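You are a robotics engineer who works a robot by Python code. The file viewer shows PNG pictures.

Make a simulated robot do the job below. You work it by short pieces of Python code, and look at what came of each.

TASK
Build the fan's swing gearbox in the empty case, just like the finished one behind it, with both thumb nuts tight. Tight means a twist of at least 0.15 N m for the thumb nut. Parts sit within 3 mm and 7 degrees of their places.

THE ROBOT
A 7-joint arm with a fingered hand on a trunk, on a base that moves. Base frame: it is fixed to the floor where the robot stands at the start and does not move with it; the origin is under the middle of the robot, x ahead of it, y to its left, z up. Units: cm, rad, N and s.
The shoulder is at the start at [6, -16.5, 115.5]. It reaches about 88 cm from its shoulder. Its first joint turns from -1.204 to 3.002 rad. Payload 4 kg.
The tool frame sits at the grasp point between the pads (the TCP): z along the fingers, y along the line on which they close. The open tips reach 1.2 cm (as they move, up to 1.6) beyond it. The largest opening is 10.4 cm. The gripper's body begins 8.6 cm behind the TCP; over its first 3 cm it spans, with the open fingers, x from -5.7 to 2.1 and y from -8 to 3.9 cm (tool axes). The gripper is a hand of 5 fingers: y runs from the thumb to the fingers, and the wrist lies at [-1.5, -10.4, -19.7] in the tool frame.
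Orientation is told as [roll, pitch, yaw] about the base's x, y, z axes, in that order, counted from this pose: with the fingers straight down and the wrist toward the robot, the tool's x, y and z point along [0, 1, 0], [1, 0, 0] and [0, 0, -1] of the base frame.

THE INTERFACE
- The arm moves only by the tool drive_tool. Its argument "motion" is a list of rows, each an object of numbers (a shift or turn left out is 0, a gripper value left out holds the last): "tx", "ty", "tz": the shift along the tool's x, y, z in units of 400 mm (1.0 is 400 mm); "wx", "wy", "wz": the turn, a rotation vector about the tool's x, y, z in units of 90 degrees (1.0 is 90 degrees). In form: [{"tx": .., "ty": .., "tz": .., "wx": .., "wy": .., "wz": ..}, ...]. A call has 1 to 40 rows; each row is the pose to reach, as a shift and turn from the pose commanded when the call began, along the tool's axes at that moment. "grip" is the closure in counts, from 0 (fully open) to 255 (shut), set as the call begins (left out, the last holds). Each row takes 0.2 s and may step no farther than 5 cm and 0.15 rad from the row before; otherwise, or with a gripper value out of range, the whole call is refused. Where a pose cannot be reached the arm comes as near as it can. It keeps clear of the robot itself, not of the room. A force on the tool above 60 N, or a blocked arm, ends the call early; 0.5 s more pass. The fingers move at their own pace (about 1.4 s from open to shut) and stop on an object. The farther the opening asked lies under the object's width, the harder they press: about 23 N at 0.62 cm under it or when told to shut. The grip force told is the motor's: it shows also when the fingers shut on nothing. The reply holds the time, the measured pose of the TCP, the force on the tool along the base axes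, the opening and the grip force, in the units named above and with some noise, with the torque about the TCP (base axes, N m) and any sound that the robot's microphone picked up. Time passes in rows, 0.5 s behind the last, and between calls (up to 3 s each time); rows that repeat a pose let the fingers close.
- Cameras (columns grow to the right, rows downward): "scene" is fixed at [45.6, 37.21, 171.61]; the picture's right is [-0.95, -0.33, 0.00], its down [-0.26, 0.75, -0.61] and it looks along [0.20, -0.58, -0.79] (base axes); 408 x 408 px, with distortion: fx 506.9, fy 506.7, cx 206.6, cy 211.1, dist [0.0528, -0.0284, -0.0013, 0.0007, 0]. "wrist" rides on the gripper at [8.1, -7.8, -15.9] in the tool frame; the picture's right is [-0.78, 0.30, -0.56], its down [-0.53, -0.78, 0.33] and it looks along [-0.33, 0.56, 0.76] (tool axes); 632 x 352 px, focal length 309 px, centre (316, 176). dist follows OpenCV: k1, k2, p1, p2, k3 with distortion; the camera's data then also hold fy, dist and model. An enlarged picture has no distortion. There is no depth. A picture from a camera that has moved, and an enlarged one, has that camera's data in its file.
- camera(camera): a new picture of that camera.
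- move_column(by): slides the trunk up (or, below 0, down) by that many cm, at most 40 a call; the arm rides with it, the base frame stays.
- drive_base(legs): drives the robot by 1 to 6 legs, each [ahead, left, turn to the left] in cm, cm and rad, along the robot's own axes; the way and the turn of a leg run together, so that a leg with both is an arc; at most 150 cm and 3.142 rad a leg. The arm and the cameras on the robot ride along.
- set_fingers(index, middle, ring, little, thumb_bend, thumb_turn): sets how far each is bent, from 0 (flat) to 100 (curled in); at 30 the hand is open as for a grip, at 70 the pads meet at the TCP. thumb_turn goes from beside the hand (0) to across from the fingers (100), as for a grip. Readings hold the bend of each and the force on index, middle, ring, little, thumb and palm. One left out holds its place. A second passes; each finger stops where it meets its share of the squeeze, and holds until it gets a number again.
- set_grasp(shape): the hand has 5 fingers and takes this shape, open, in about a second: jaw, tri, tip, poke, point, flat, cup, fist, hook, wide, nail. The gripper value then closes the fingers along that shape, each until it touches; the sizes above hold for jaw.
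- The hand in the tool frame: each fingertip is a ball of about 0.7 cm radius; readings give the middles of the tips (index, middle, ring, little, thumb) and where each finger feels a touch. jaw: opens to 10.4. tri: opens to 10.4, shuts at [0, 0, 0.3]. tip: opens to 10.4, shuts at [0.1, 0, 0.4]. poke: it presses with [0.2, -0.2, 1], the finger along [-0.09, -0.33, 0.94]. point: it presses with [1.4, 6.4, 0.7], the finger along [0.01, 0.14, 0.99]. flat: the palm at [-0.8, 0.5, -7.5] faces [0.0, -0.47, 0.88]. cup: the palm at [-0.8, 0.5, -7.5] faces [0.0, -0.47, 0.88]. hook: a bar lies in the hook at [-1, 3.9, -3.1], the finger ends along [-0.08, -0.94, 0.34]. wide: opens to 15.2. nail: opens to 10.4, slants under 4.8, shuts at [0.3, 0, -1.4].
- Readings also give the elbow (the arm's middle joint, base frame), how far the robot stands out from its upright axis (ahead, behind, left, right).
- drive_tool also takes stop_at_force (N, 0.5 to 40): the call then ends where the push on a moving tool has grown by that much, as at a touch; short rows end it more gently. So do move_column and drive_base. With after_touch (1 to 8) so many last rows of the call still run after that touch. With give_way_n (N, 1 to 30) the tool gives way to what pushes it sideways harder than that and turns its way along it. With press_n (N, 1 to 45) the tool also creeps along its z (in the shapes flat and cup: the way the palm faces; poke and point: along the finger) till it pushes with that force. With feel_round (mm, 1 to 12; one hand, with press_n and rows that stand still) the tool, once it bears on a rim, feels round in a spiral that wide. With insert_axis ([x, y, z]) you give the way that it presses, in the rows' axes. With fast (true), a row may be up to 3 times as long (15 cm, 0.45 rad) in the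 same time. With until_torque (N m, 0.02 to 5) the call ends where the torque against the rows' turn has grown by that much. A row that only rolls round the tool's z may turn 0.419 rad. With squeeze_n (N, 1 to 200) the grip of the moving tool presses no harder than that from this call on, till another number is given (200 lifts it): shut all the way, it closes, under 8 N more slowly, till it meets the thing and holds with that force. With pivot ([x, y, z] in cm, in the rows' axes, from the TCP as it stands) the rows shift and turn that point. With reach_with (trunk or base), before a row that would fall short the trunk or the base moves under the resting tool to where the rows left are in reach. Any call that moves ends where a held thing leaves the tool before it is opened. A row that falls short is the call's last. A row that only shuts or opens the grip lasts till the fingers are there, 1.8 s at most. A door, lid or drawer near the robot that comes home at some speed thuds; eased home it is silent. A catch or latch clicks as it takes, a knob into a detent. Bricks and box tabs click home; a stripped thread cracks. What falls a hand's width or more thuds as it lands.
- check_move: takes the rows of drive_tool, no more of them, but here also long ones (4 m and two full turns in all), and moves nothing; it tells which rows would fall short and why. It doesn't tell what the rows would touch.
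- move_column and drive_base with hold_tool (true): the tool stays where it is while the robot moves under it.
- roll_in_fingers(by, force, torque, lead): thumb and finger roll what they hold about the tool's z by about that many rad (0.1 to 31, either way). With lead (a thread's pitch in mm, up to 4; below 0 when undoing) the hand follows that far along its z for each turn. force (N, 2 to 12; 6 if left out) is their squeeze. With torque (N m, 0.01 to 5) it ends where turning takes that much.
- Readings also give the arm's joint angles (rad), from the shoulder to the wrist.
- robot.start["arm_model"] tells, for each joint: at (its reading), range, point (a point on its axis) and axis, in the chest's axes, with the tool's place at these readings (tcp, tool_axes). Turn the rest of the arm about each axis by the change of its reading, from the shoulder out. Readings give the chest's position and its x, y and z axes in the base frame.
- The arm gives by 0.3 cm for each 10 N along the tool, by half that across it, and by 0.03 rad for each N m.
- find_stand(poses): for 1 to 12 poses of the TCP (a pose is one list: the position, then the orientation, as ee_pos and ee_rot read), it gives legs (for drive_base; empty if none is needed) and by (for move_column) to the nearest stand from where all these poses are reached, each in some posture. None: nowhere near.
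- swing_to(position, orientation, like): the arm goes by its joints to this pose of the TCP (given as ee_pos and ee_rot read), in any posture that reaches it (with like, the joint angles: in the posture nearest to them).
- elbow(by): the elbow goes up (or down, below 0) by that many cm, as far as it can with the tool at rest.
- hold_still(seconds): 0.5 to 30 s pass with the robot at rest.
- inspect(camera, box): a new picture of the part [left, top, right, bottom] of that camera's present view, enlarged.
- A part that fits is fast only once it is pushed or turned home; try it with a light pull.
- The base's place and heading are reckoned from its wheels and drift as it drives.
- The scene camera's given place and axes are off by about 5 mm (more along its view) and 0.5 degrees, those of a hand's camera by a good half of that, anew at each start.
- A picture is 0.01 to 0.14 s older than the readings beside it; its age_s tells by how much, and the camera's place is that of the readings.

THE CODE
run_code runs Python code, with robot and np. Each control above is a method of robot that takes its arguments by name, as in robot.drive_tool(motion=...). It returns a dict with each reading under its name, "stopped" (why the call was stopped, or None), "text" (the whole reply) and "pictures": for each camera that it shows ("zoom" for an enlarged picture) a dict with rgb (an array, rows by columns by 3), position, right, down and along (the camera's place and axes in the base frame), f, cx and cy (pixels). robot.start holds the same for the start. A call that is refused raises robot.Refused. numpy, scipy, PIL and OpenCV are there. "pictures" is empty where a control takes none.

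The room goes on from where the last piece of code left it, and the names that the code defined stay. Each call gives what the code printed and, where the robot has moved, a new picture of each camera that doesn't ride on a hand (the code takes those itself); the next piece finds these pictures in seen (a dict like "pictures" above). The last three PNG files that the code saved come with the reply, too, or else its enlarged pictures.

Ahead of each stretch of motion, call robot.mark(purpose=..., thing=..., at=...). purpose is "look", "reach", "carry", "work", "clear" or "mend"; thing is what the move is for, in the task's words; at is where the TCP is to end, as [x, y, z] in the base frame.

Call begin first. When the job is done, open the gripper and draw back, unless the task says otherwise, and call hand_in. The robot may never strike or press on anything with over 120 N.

Request:
begin()

```text
The code runs in /workdir/runs/start0.
t: 0.0
ee_pos: [44.53, 5.72, 114.58]
ee_rot: [0.001, 0.001, 0.0]
force: [0.1, 0.1, -0.5]
torque: [0.01, -0.01, 0.04]
gripper_width: 10.38
finger_force: 0.1
shape: jaw
bend: [30.0, 30.0, 30.0, 30.0, 30.0, 97.0]
finger forces: [0.1, 0.1, 0.0, 0.0, 0.1, 0.0]
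fingertips: [[0.66, 5.81, 0.29], [-1.05, 5.85, 0.32], [-2.81, 5.9, -0.05], [-4.33, 5.64, -1.83], [-0.04, -5.85, 0.14]]
joint angles: [1.766, 0.312, -1.152, 1.984, -1.883, 1.972, -1.625]
elbow: [37.93, -25.37, 122.57]
trunk travel left (down, up): [-65.0, 26.0]
robot x, y, heading: [0.0, -0.13, 0.002]
stands out: [52.1, 24.0, 24.0, 32.2]
chest position: [0.23, -0.19, 115.47]
chest axes: [[1.0, 0.0, -0.0026], [0.0, 1.0, 0.0014], [0.0026, -0.0014, 1.0]]
at 0 s; pictures: scene
```

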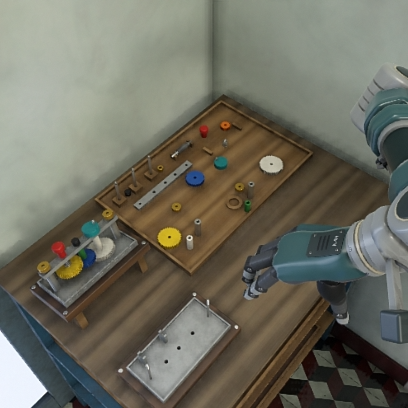

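```python
import numpy as np
from PIL import Image
print({k:v for k,v in robot.start.items() if k not in('pictures','text')})
p=robot.start['pictures']['scene']; print({k:v for k,v in p.items() if k!='rgb'})
def save(pic,name,scale=1):
    im=Image.fromarray(pic['rgb'])
    if scale!=1: im=im.resize((int(im.width*scale),int(im.height*scale)),Image.LANCZOS)
    im.save(name)
for n,b in [('a',[25,200,155,330]),('b',[90,90,320,280]),('c',[115,280,245,408])]:
    r=robot.inspect(camera='scene',box=b)
    z=r['pictures']['zoom']; print(z['rgb'].shape,{k:v for k,v in z.items() if k!='rgb'})
    save(z,n+'.png')
```

```text
{'stopped': None, 't': 0.0, 'ee_pos': [44.53, 5.72, 114.58], 'ee_rot': [0.001, 0.001, 0.0], 'force': [0.1, 0.1, -0.5], 'torque': [0.01, -0.01, 0.04], 'gripper_width': 10.38, 'finger_force': 0.1, 'shape': 'jaw', 'bend': [30.0, 30.0, 30.0, 30.0, 30.0, 97.0], 'finger forces': [0.1, 0.1, 0.0, 0.0, 0.1, 0.0], 'fingertips': [[0.66, 5.81, 0.29], [-1.05, 5.85, 0.32], [-2.81, 5.9, -0.05], [-4.33, 5.64, -1.83], [-0.04, -5.85, 0.14]], 'joint angles': [1.766, 0.312, -1.152, 1.984, -1.883, 1.972, -1.625], 'elbow': [37.93, -25.37, 122.57], 'trunk travel left (down, up)': [-65.0, 26.0], 'robot x, y, heading': [0.0, -0.13, 0.002], 'stands out': [52.1, 24.0, 24.0, 32.2], 'chest position': [0.23, -0.19, 115.47], 'chest axes': [[1.0, 0.0, -0.0026], [0.0, 1.0, 0.0014], [0.0026, -0.0014, 1.0]], 'arm_model': {'at': [1.76592, 0.31259, -1.15139, 1.98461, -1.88286, 1.97205, -1.62525], 'range': [[-1.15192, 2.96706], [-0.40143, 2.56563], [-2.56563, 2.56563], [0.03491, 2.51327], [-2.86234, 2.86234], [-2.00713, 2.00713], [-3.00197, 3.00197]], 'point': [[5.7, -9.34, 0.02], [5.7, -16.34, 0.03], [15.22, -19.48, 1.94], [37.81, -25.05, 7.31], [37.67, -15.49, 11.49], [33.4, 4.52, 18.89], [36.72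, 4.51, 14.51]], 'axis': [[0.0, -1.0, 0.0014], [0.1965, -0.0013, -0.9805], [0.933, -0.3072, 0.1874], [-0.3022, -0.3864, 0.8714], [-0.1963, 0.9198, 0.3397], [-0.7949, 0.0536, -0.6043], [0.6051, -0.0014, -0.7961]], 'slides': [False, False, False, False, False, False, False], 'tcp': [43.92, 5.99, -0.8], 'tool_axes': [[0.0002, 1.0, -0.0016], [1.0, -0.0002, 0.0042], [0.0042, -0.0016, -1.0]]}}
{'position': array([ 45.6 ,  37.21, 171.61]), 'right': array([-0.9452, -0.3266,  0.    ]), 'down': array([-0.2591,  0.75  , -0.6085]), 'along': array([ 0.1987, -0.5751, -0.7935]), 'f': 506.9, 'cx': 206.6, 'cy': 211.1, 'fy': 506.7, 'dist': array([ 0.0528, -0.0284, -0.0013,  0.0007,  0.    ]), 'model': 'radial', 'age_s': 0.082}
(408, 408, 3) {'position': array([ 45.6 ,  37.21, 171.61]), 'right': array([-0.9452, -0.3266,  0.    ]), 'down': array([-0.2591,  0.75  , -0.6085]), 'along': array([ 0.1987, -0.5751, -0.7935]), 'f': 1593.8, 'cx': 568.7, 'cy': 34.8, 'age_s': 0.082}
(408, 408, 3) {'position': array([ 45.6 ,  37.21, 171.61]), 'right': array([-0.9452, -0.3266,  0.    ]), 'down': array([-0.2591,  0.75  , -0.6085]), 'along': array([ 0.1987, -0.5751, -0.7935]), 'f': 902.1, 'cx': 206.8, 'cy': 250.0, 'age_s': 0.082}
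(408, 408, 3) {'position': array([ 45.6 ,  37.21, 171.61]), 'right': array([-0.9452, -0.3266,  0.    ]), 'down': array([-0.2591,  0.75  , -0.6085]), 'along': array([ 0.1987, -0.5751, -0.7935]), 'f': 1593.8, 'cx': 287.4, 'cy': -212.2, 'age_s': 0.082}
at 0 s; pictures: a.png, b.png, c.png
```

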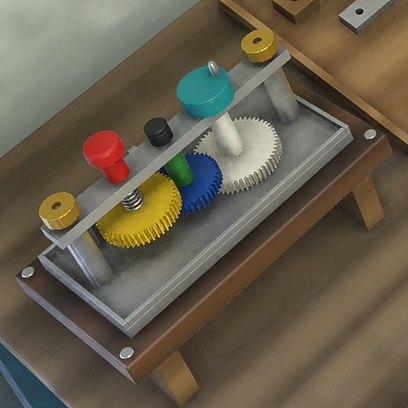

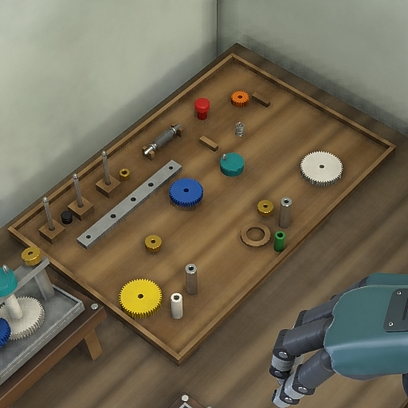

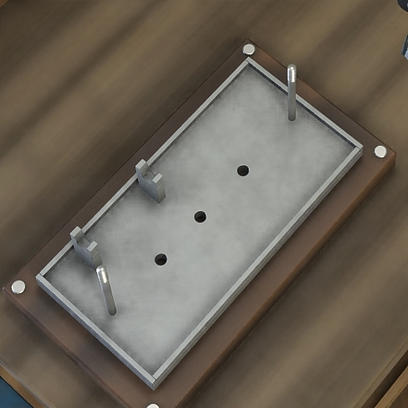

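```python
def zoom(cam,b,name,s=2.2):
    r=robot.inspect(camera=cam,box=b)
    z=r['pictures']['zoom']
    save(z,name,s); return z
z1=zoom('scene',[30,232,98,300],'a.png')
z2=zoom('scene',[62,205,130,273],'b.png')
z3=zoom('scene',[30,205,135,310],'c.png')
```

```text
at 0 s; pictures: a.png, b.png, c.png
```

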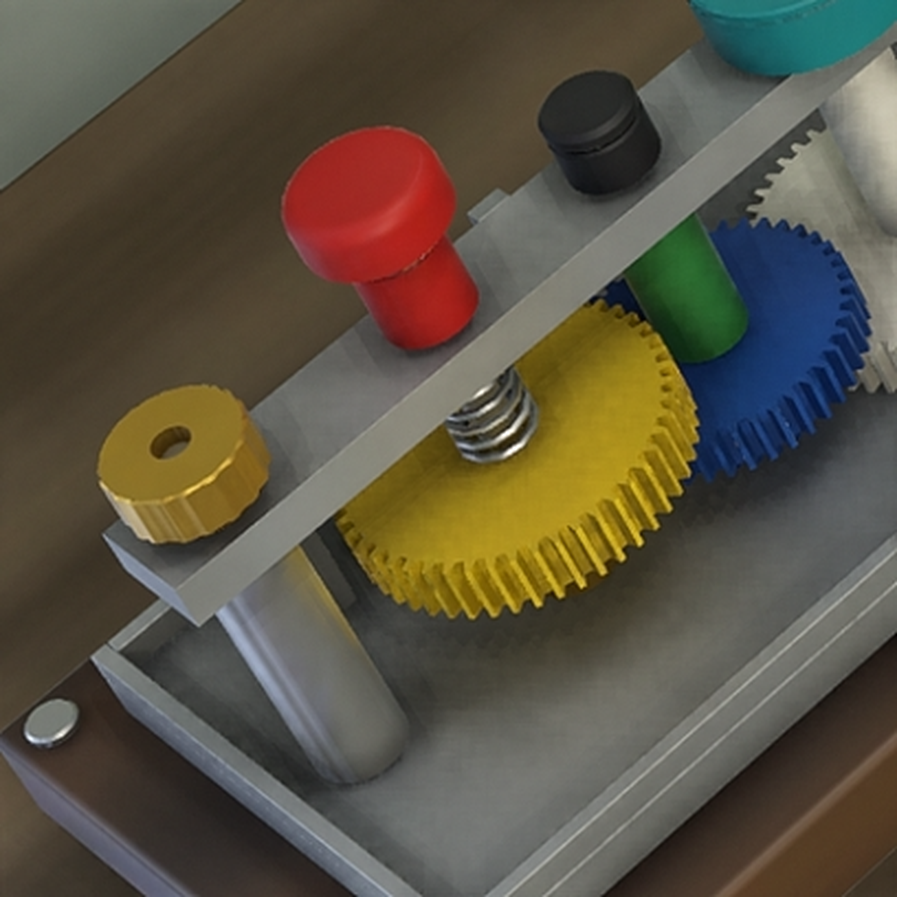

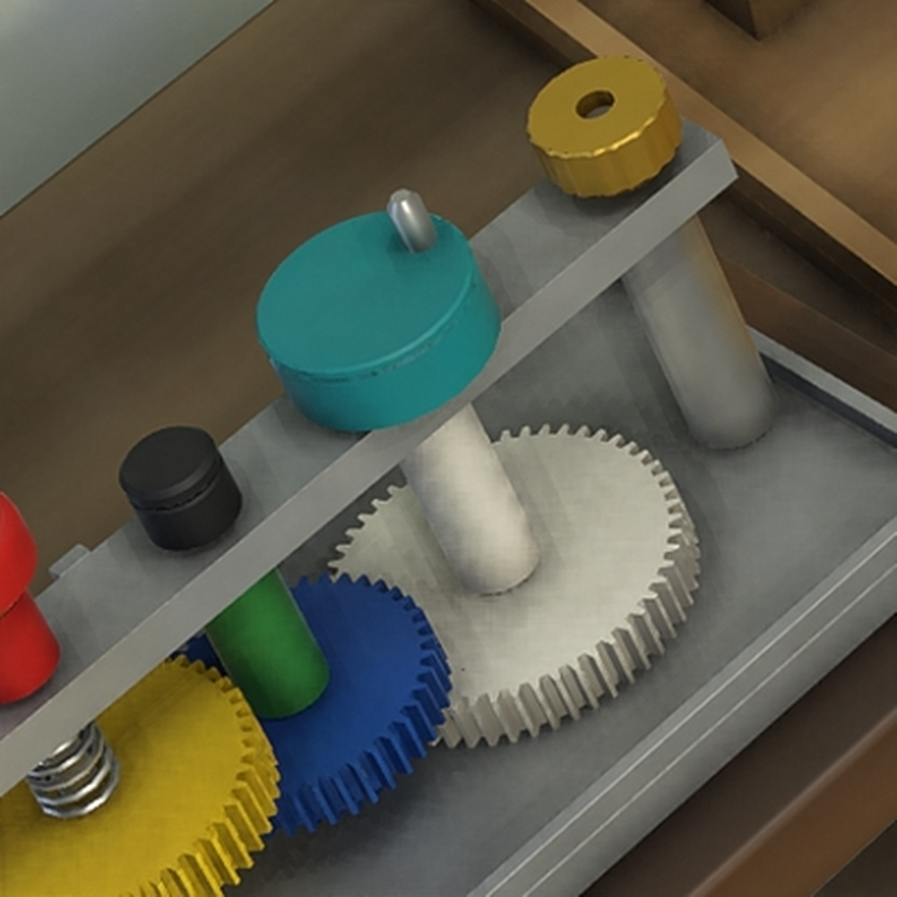

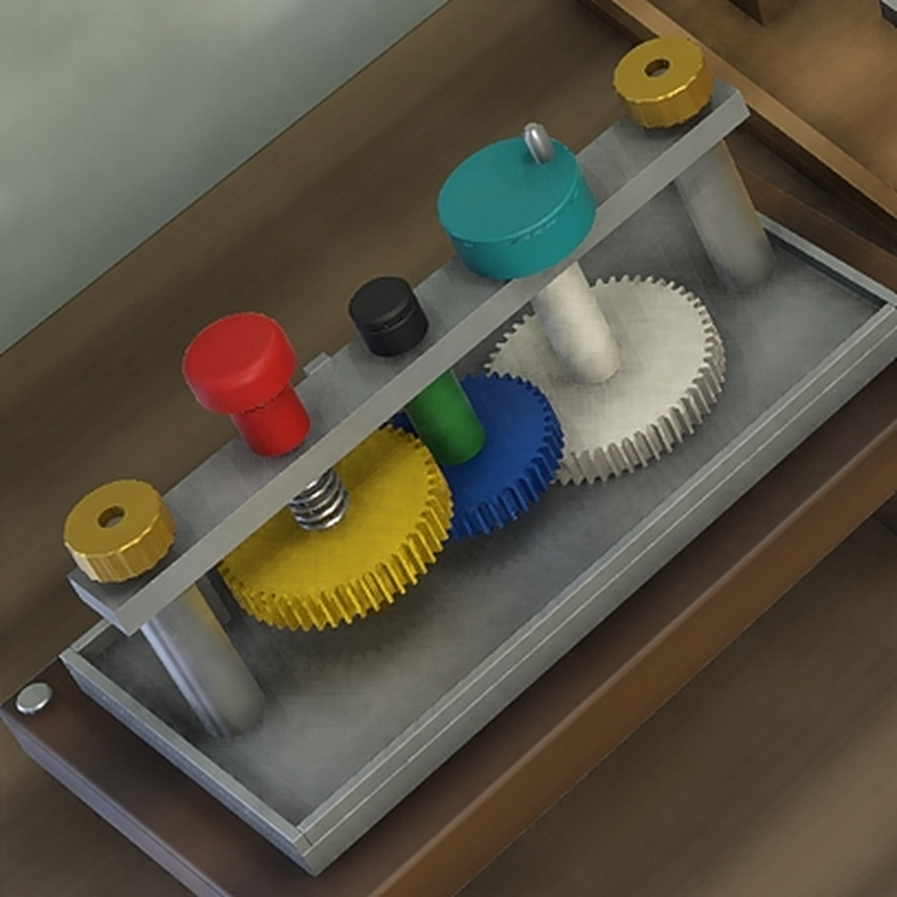

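```python
z4=zoom('scene',[100,145,175,220],'a.png')
z5=zoom('scene',[165,110,245,190],'b.png')
z6=zoom('scene',[150,175,230,255],'c.png')
```

```text
at 0 s; pictures: a.png, b.png, c.png
```

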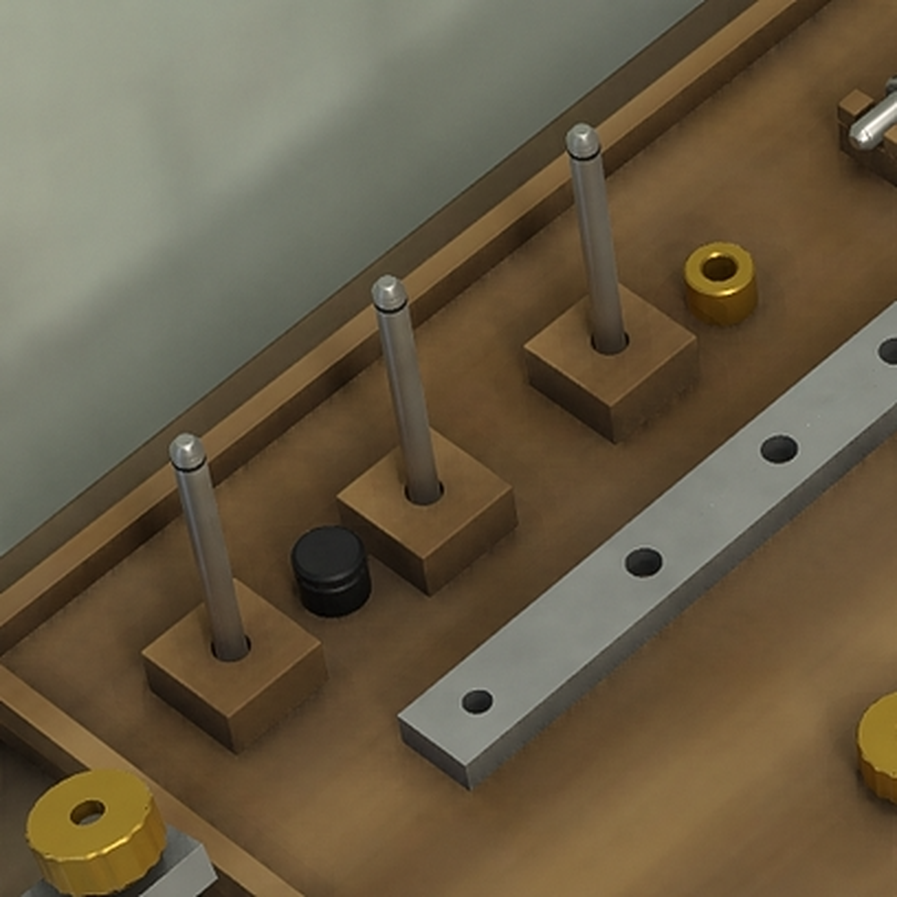

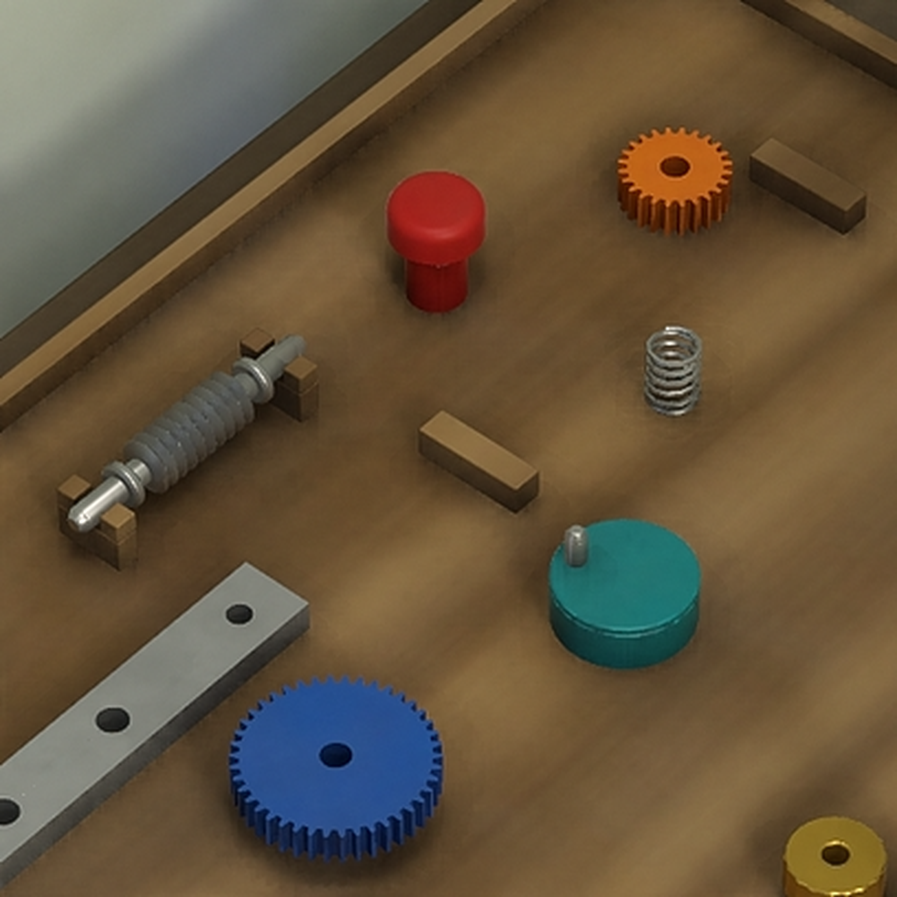

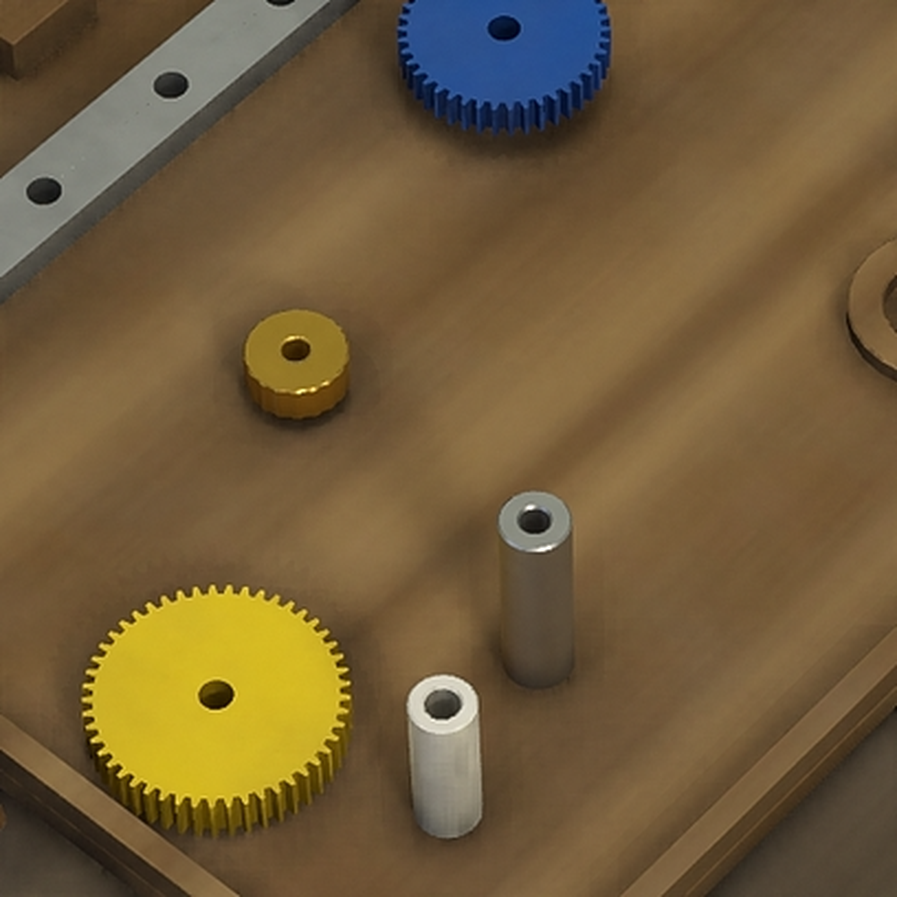

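```python
z7=zoom('scene',[215,145,295,225],'a.png')
z8=zoom('scene',[120,305,200,385],'b.png')
r=robot.camera(camera='wrist'); w0=r['pictures']['wrist']; save(w0,'c.png',2)
print({k:v for k,v in w0.items() if k!='rgb'})
```

```text
{'position': array([ 36.62,  13.78, 130.5 ]), 'right': array([ 0.2977, -0.7764,  0.5556]), 'down': array([-0.7767, -0.5354, -0.3319]), 'along': array([ 0.5551, -0.3326, -0.7624]), 'f': 309.2, 'cx': 316.0, 'cy': 176.0, 'age_s': 0.024}
at 0 s; pictures: a.png, b.png, c.png
```

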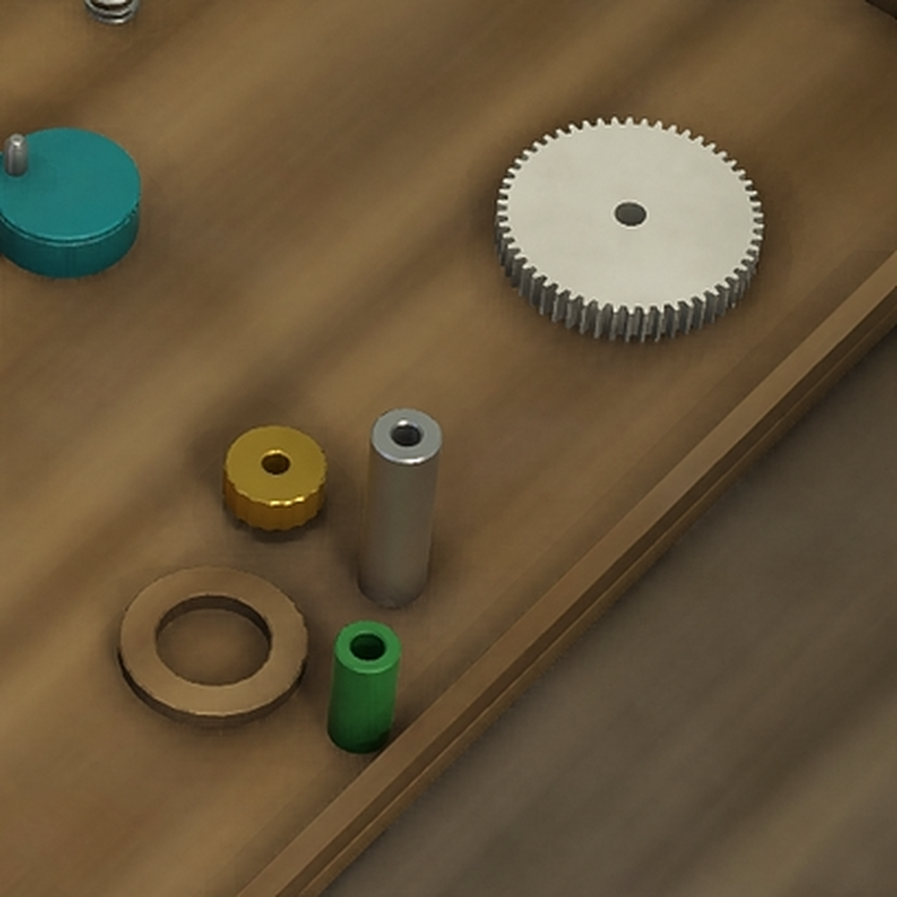

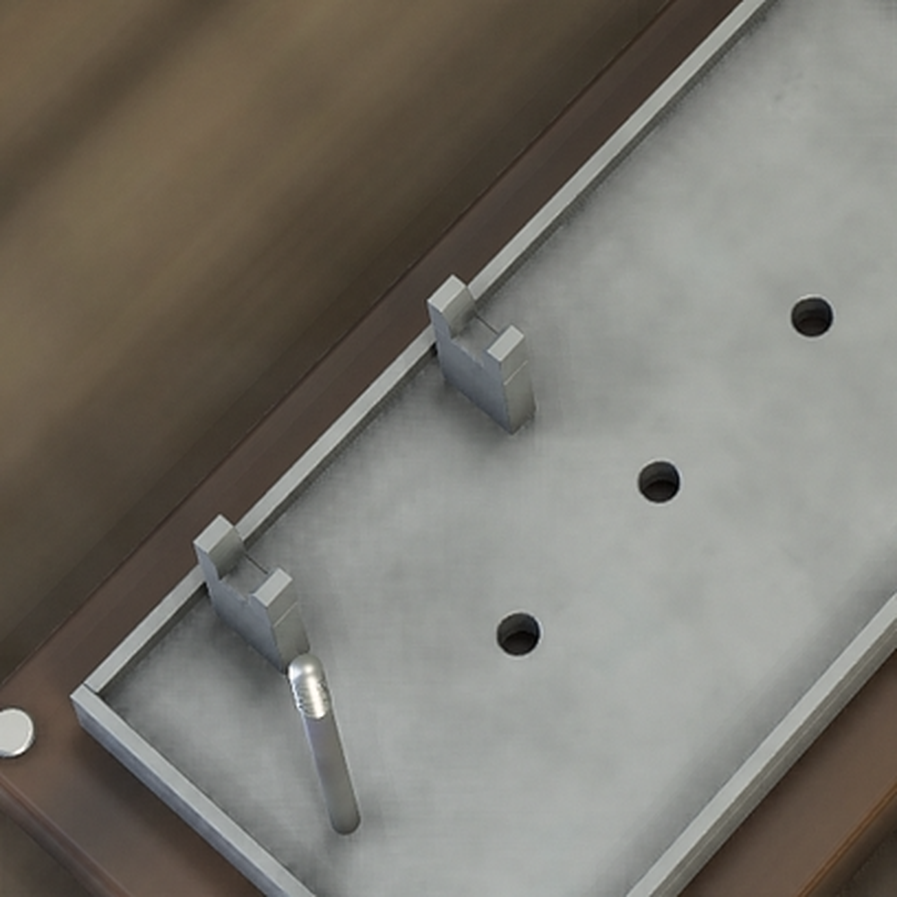

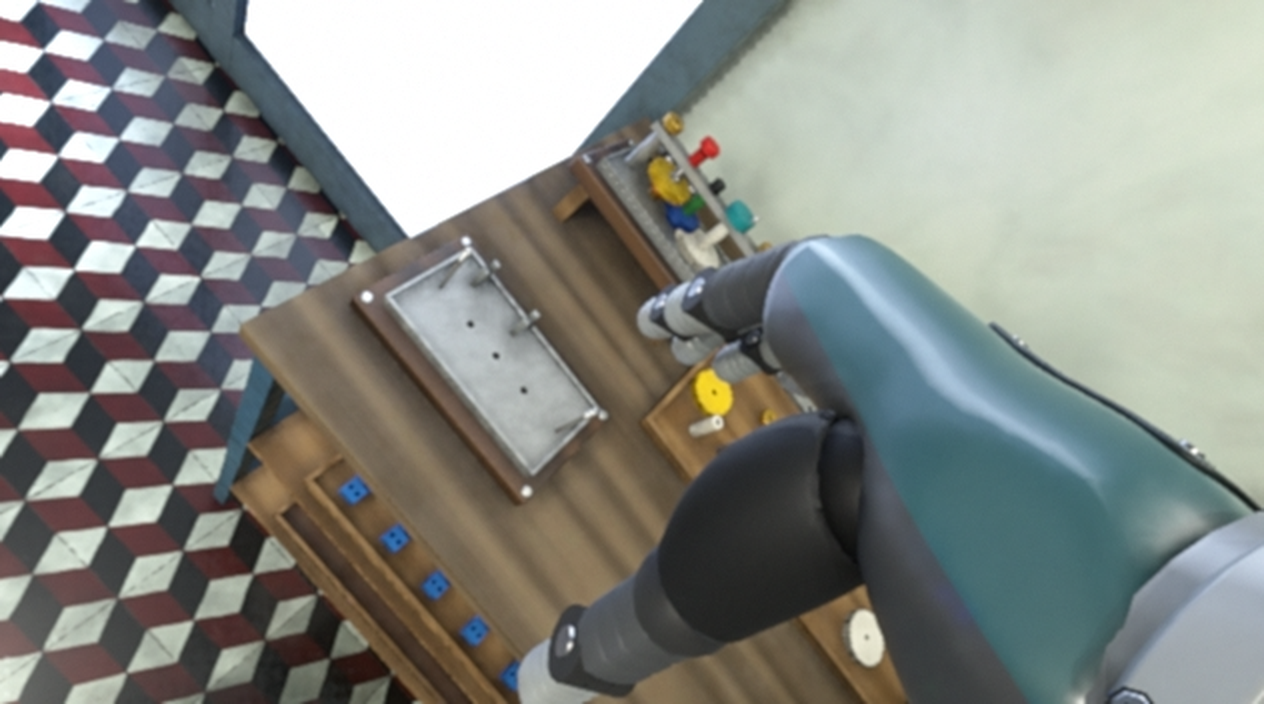

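```python
wz1=zoom('wrist',[280,50,400,150],'a.png',2)
wz2=zoom('wrist',[170,110,320,260],'b.png',2)
wz3=zoom('wrist',[305,60,365,120],'c.png',2)
print(wz1['rgb'].shape,wz2['rgb'].shape)
```

```text
(352, 632, 3) (352, 632, 3)
at 0 s; pictures: a.png, b.png, c.png
```

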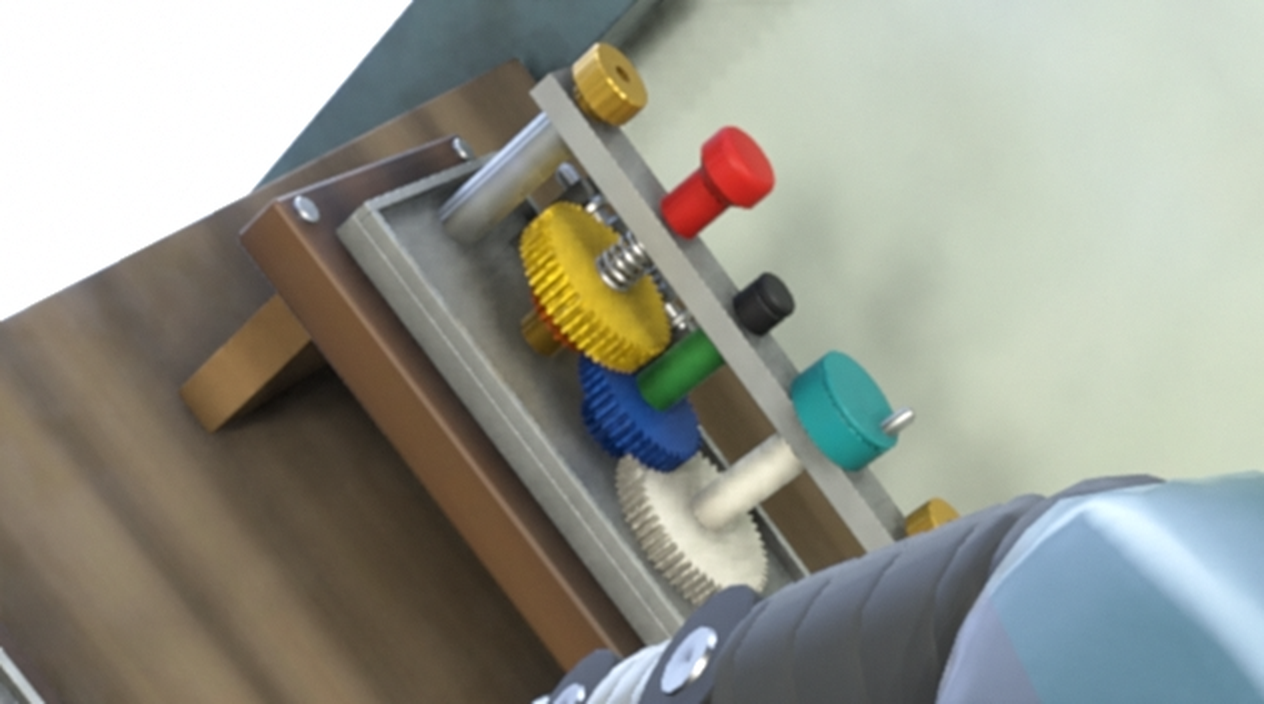

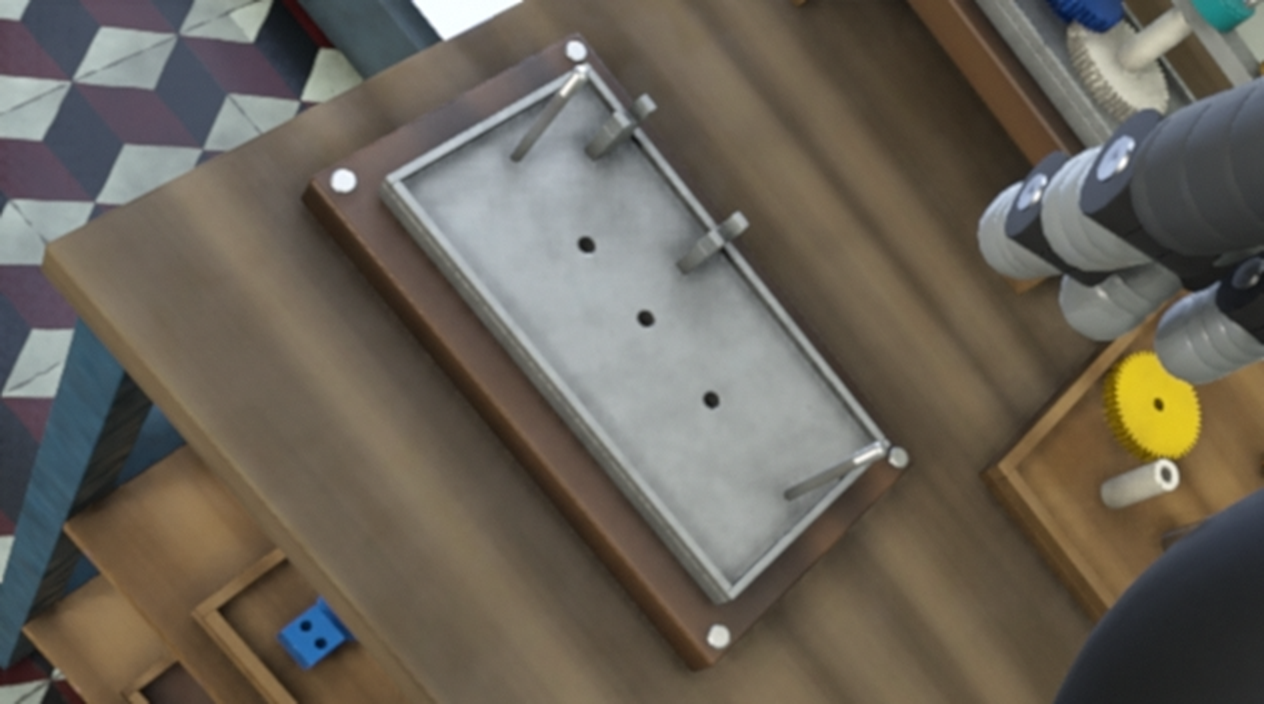

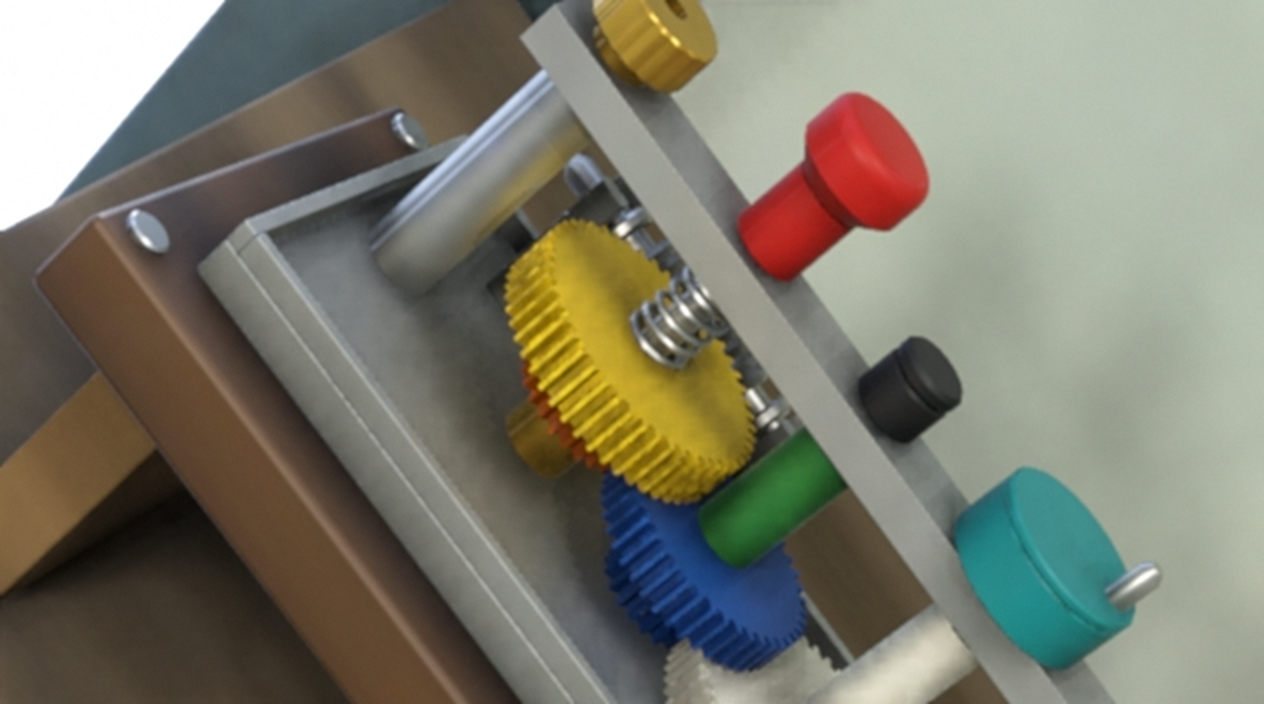

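```python
import cv2
def ray(p,u,v,s=1):
    if s!=1: u=(u+0.5)/s-0.5; v=(v+0.5)/s-0.5
    x=(u-p['cx'])/p['f']; y=(v-p['cy'])/p.get('fy',p['f'])
    if 'dist' in p:
        K=np.eye(3); xy=cv2.undistortPoints(np.array([[[x,y]]],float),K,np.array(p['dist'],float))[0,0]; x,y=xy
    d=np.array(p['along'])+x*np.array(p['right'])+y*np.array(p['down'])
    return np.array(p['position'],float), d/np.linalg.norm(d)
def tri(*rays):
    A=np.zeros((3,3));b=np.zeros(3)
    for o,d in rays:
        M=np.eye(3)-np.outer(d,d);A+=M;b+=M@o
    X=np.linalg.solve(A,b)
    return X,[float(np.linalg.norm(np.cross(X-o,d))) for o,d in rays]
def onz(r,z):
    o,d=r; return o+d*(z-o[2])/d[2]
np.set_printoptions(precision=2,suppress=True)
for a,b in [((518,634),(586,245)),((659,481),(646,318)),((812,316),(711,400)),((347,825),(516,156)),((303,663),(582,72)),((12,732),(576,50))]:
    print(tri(ray(z8,*a,2.2),ray(wz2,*b,2)))
print('yellow',tri(ray(z6,216,694,2.2),ray(wz2,1159,404,2)))
print('white sleeve',tri(ray(z6,442,703,2.2),ray(wz2,1166,474,2)))
print('tray corner etc')
print('model nut',tri(ray(z3,110,516,2.2),ray(wz1,623,73,2)))
print('model red',tri(ray(z3,238,350,2.2),ray(wz1,747,162,2)))
print('model black',tri(ray(z3,382,302,2.2),ray(wz1,777,294,2)))
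print('model teal',tri(ray(z3,510,190,2.2),ray(wz1,862,402,2)))
print('model rivet',tri(ray(z3,33,697,2.2),ray(wz1,461,149,2)))
```

```text
(array([63.12,  8.17, 84.58]), [0.2310221218456577, 0.23102212184565127])
(array([61.97,  5.05, 84.46]), [0.21680213580034846, 0.2168021358003584])
(array([60.68,  1.5 , 84.16]), [0.21597186392220633, 0.21597186392220744])
(array([64.44, 11.85, 84.85]), [0.18251436523714681, 0.18251436523713982])
(array([64.56, 11.79, 91.18]), [0.21982375412621624, 0.2198237541262124])
(array([70.03, 12.1 , 84.38]), [0.20224857076556502, 0.2022485707655597])
yellow (array([ 72.99, -17.73,  83.13]), [0.09235552665702249, 0.0923555266570326])
white sleeve (array([ 68.26, -17.41,  85.54]), [0.08190345832480966, 0.081903458324826])
tray corner etc
model nut (array([87.87,  2.57, 95.23]), [0.04281389711148911, 0.04281389711148323])
model red (array([86.72, -1.26, 96.48]), [0.04419184707298581, 0.044191847072976825])
model black (array([85.28, -4.17, 94.94]), [0.015536281957573825, 0.015536281957561873])
model teal (array([84.05, -7.74, 94.95]), [0.01636525364273378, 0.016365253642733037])
model rivet (array([91.69,  3.55, 86.83]), [0.16478485437512327, 0.16478485437511775])
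at 0 s; pictures: none, as the robot has not moved
```

```python
def proj(p,X):
    X=np.asarray(X,float); d=X-np.array(p['position'])
    z=d@np.array(p['along']); x=d@np.array(p['right'])/z; y=d@np.array(p['down'])/z
    if 'dist' in p:
        k1,k2,p1,p2,k3=p['dist']; r2=x*x+y*y; k=1+k1*r2+k2*r2*r2+k3*r2**3
        x,y=x*k+2*p1*x*y+p2*(r2+2*x*x), y*k+p1*(r2+2*y*y)+2*p2*x*y
    return np.stack([p['cx']+p['f']*x,p['cy']+p.get('fy',p['f'])*y],-1)
def topview(p,z,xr,yr,ppc,grid=5):
    xs=np.arange(xr[1],xr[0],-1/ppc); ys=np.arange(yr[1],yr[0],-1/ppc)
    Y,X=np.meshgrid(ys,xs); P=np.stack([X,Y,np.full_like(X,z)],-1)
    uv=proj(p,P).astype(np.float32)
    im=cv2.remap(np.ascontiguousarray(p['rgb']),uv[...,0],uv[...,1],cv2.INTER_CUBIC)
    if grid:
        for x in np.arange(np.ceil(xr[0]/grid)*grid,xr[1],grid):
            r=int((xr[1]-x)*ppc); cv2.line(im,(0,r),(im.shape[1],r),(255,255,255),1) if x%(2*grid)==0 else None; cv2.putText(im,f'{x:g}',(2,r),0,0.4,(0,255,255),1)
        for y in np.arange(np.ceil(yr[0]/grid)*grid,yr[1],grid):
            c=int((yr[1]-y)*ppc); cv2.line(im,(c,0),(c,im.shape[0]),(255,255,255),1) if y%(2*grid)==0 else None; cv2.putText(im,f'{y:g}',(c,12),0,0.4,(0,255,255),1)
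    return im
S0=robot.start['pictures']['scene']
Image.fromarray(topview(S0,82.2,(25,105),(-75,25),11)).save('a.png')
save(S0,'b.png',2.5)
```

```text
at 0 s; pictures: a.png, b.png
```

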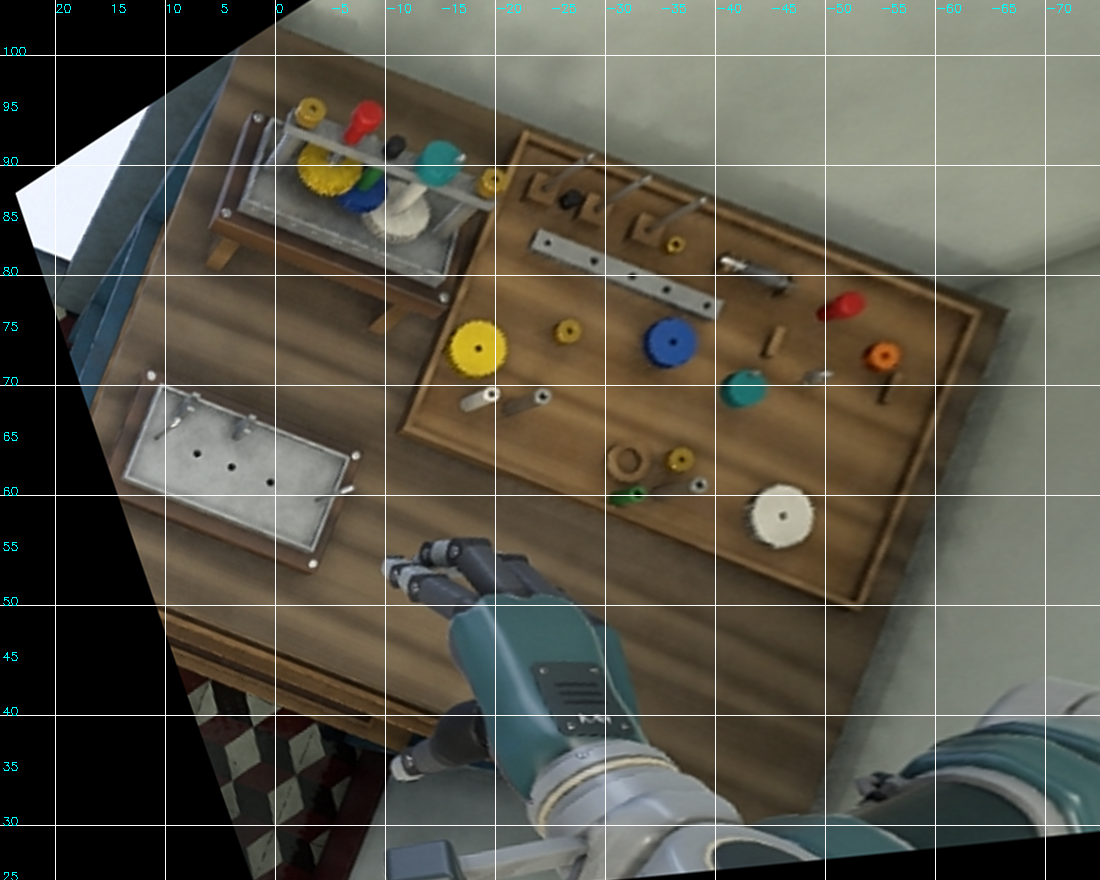

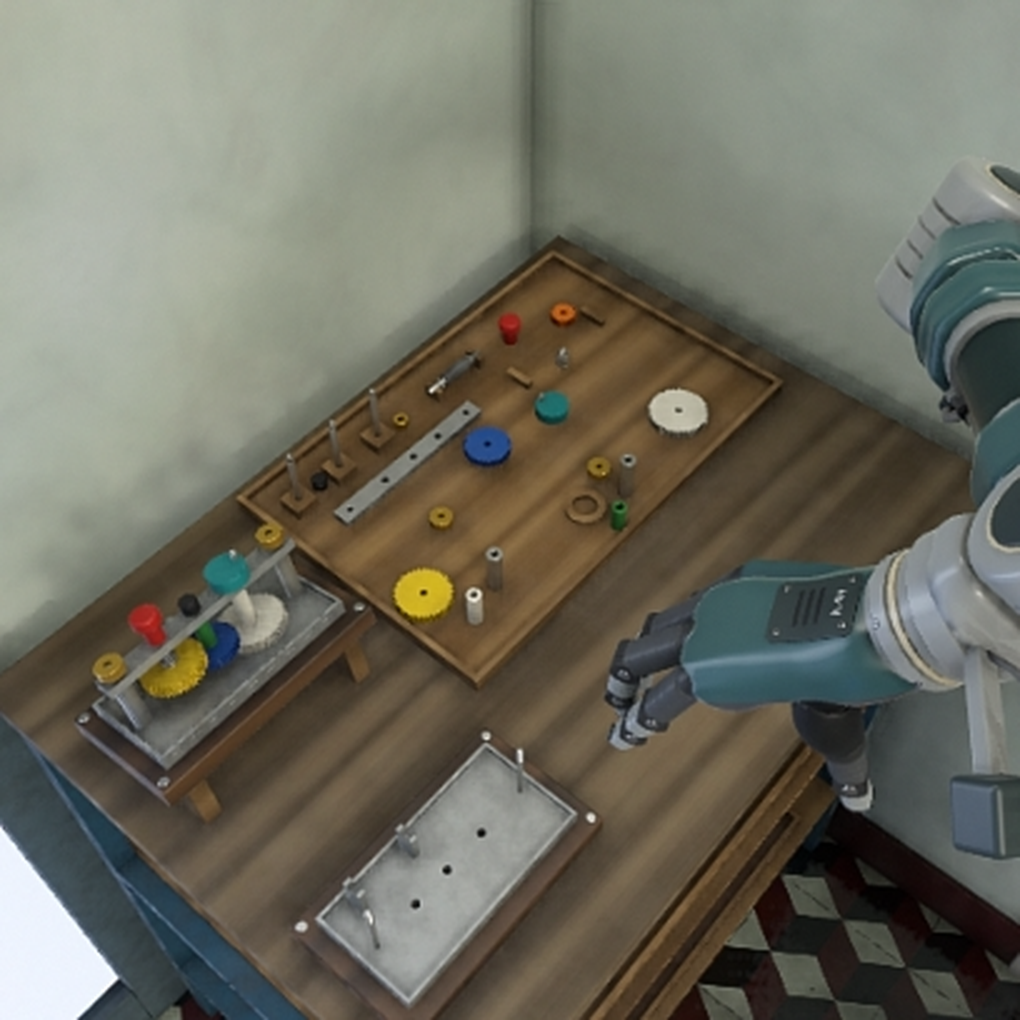

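```python
from scipy.spatial.transform import Rotation as Rot
from scipy.optimize import least_squares
from scipy import ndimage as ndi
def blobc(p,u,v,s,rad,dark=True,thr=None):
    # centroid of a dark blob near (u,v) given in saved-image px
    u=(u+0.5)/s-0.5; v=(v+0.5)/s-0.5
    g=p['rgb'].astype(float).mean(2); yy,xx=np.mgrid[:g.shape[0],:g.shape[1]]
    m=(xx-u)**2+(yy-v)**2<rad**2
    ring=((xx-u)**2+(yy-v)**2<(rad+2)**2)&~m
    bg=np.median(g[ring]); lo=np.percentile(g[m],25)
    w=np.clip((bg*0.85-g)/(0.35*(bg-lo)),0,1)*m
    return (w*xx).sum()/w.sum(),(w*yy).sum()/w.sum(),w.sum()
zb=zoom('scene',[128,150,203,225],'a.png')
zc=zoom('scene',[135,290,225,380],'b.png')
# table edges
for n,uv in dict(back_right=(560,236),tray_br=(553,250),tray_fr=(781,382),tray_fl=(477,682),tray_bl=(238,497),back_left=(0,710),front1=(585,1019),front2=(805,745),right=(968,455)).items():
    P=onz(ray(S0,*uv,2.5),81.7 if 'tray' not in n else 82.7); print(n,P)
print('front-left corner (wrist)',onz(ray(wz2,47,245,2),81.7),'left edge',onz(ray(wz2,520,2,2),81.7),'front edge',onz(ray(wz2,437,700,2),81.7))
# wall corner line: vertical
for uv in [(531,10),(531,240)]:
    o,d=ray(S0,*uv,2.5); print('corner dir',d[:2]/np.linalg.norm(d[:2]))
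```

```text
back_right [ 76.77 -67.16  81.7 ]
tray_br [ 76.43 -63.61  82.7 ]
tray_fr [ 49.6  -52.41  82.7 ]
tray_fl [ 65.83 -11.37  82.7 ]
tray_bl [ 92.77 -22.39  82.7 ]
back_left [101.25   2.89  81.7 ]
front1 [49.87 10.64 81.7 ]
front2 [ 39.67 -15.02  81.7 ]
right [ 31.35 -49.74  81.7 ]
front-left corner (wrist) [54.45 21.9  81.7 ] left edge [72.19 14.89 81.7 ] front edge [47.64  4.82 81.7 ]
corner dir [ 0.32 -0.95]
corner dir [ 0.31 -0.95]
at 0 s; pictures: a.png, b.png
```

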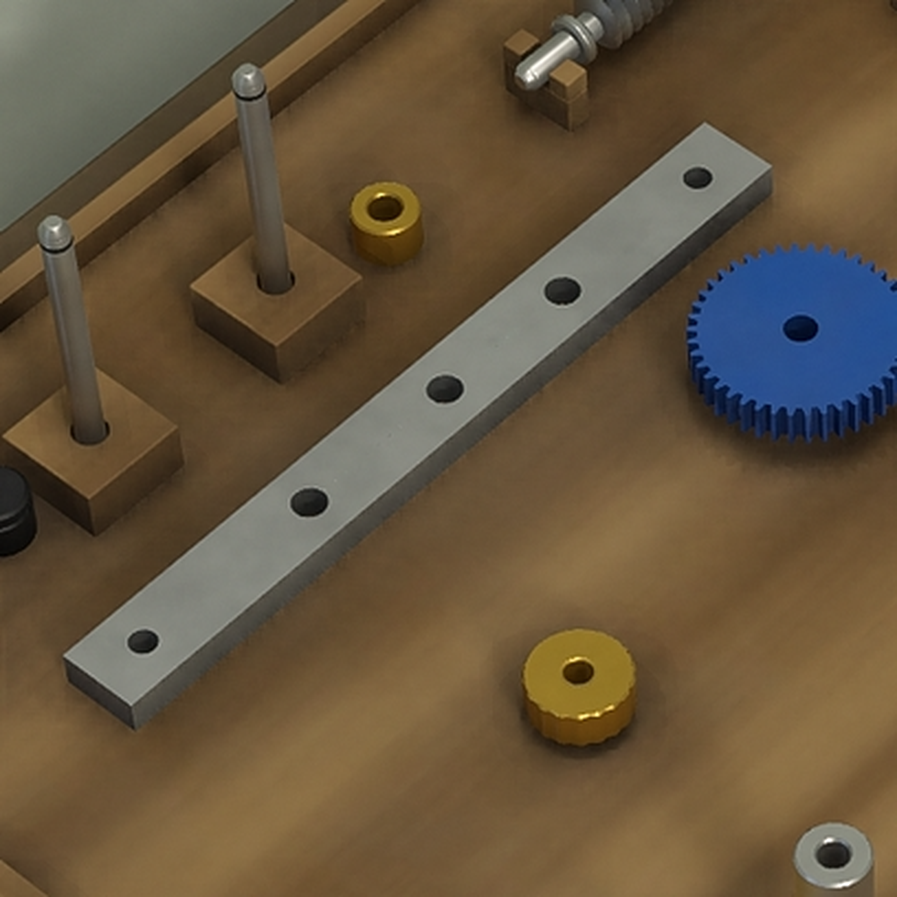

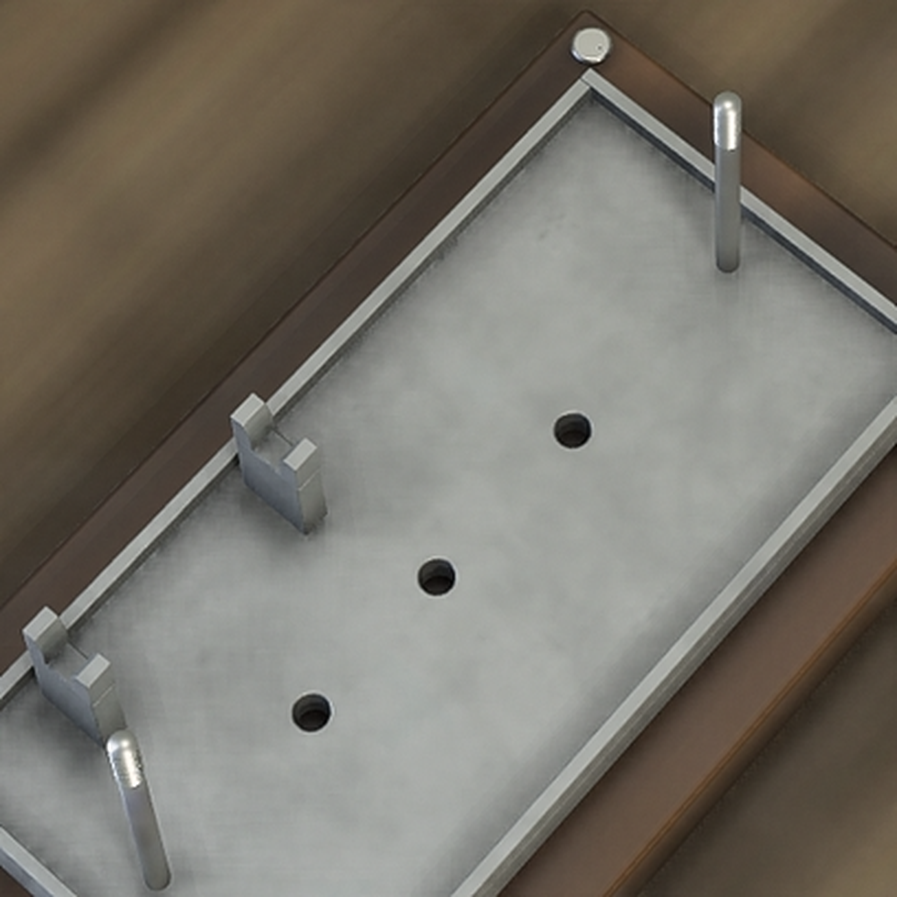

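```python
np.set_printoptions(precision=3,suppress=True)
B=[]
for uv in [(143,641),(309,502),(445,389),(562,291),(697,177)]:
    u,v,a=blobc(zb,*uv,2.2,11); P=onz(ray(zb,u,v),82.8); B.append(P); print(P,a)
B=np.array(B); print('bridge spacing',np.linalg.norm(np.diff(B,axis=0),axis=1), np.degrees(np.arctan2(*(B[0]-B[-1])[:2])))
C=[onz(ray(zc,157,877,2.2),84.4)]
for uv in [(311,712),(436,577),(573,430)]:
    u,v,a=blobc(zc,*uv,2.2,11); P=onz(ray(zc,u,v),84.4); C.append(P); print(P,a)
C.append(onz(ray(zc,728,262,2.2),84.4))
C=np.array(C); print(C);print('case spacing',np.linalg.norm(np.diff(C,axis=0),axis=1), np.degrees(np.arctan2(*(C[0]-C[-1])[:2])))
print('bridge corners',[onz(ray(zb,*uv,2.2),82.8) for uv in [(64,656),(132,706),(772,166),(705,122)]])
o,d=ray(zb,135,728,2.2); P=onz(ray(zb,132,706,2.2),82.8); t=np.linalg.norm((P-o)[:2])/np.linalg.norm(d[:2]); print('bridge thickness',82.8-(o+t*d)[2])
```

```text
[ 82.597 -24.286  82.8  ] 122.46051103368177
[ 80.965 -28.414  82.8  ] 182.41942857142857
[ 79.587 -31.885  82.8  ] 172.36410520887057
[ 78.361 -34.981  82.8  ] 168.04
[ 76.912 -38.645  82.8  ] 105.1458179126573
bridge spacing [4.439 3.734 3.33  3.941] 21.599841691700924
[63.273  7.896 84.4  ] 242.45605786618444
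[62.076  4.831 84.4  ] 231.50485436893203
[60.726  1.395 84.4  ] 220.3736991485336
[[64.712 11.482 84.4  ]
 [63.273  7.896 84.4  ]
 [62.076  4.831 84.4  ]
 [60.726  1.395 84.4  ]
 [59.126 -2.712 84.4  ]]
case spacing [3.864 3.291 3.692 4.408] 21.481084280773572
bridge corners [array([ 83.845, -23.497,  82.8  ]), array([ 82.175, -22.83 ,  82.8  ]), array([ 75.632, -39.424,  82.8  ]), array([ 77.305, -40.107,  82.8  ])]
bridge thickness 0.6638509786760949
at 0 s; pictures: none, as the robot has not moved
```

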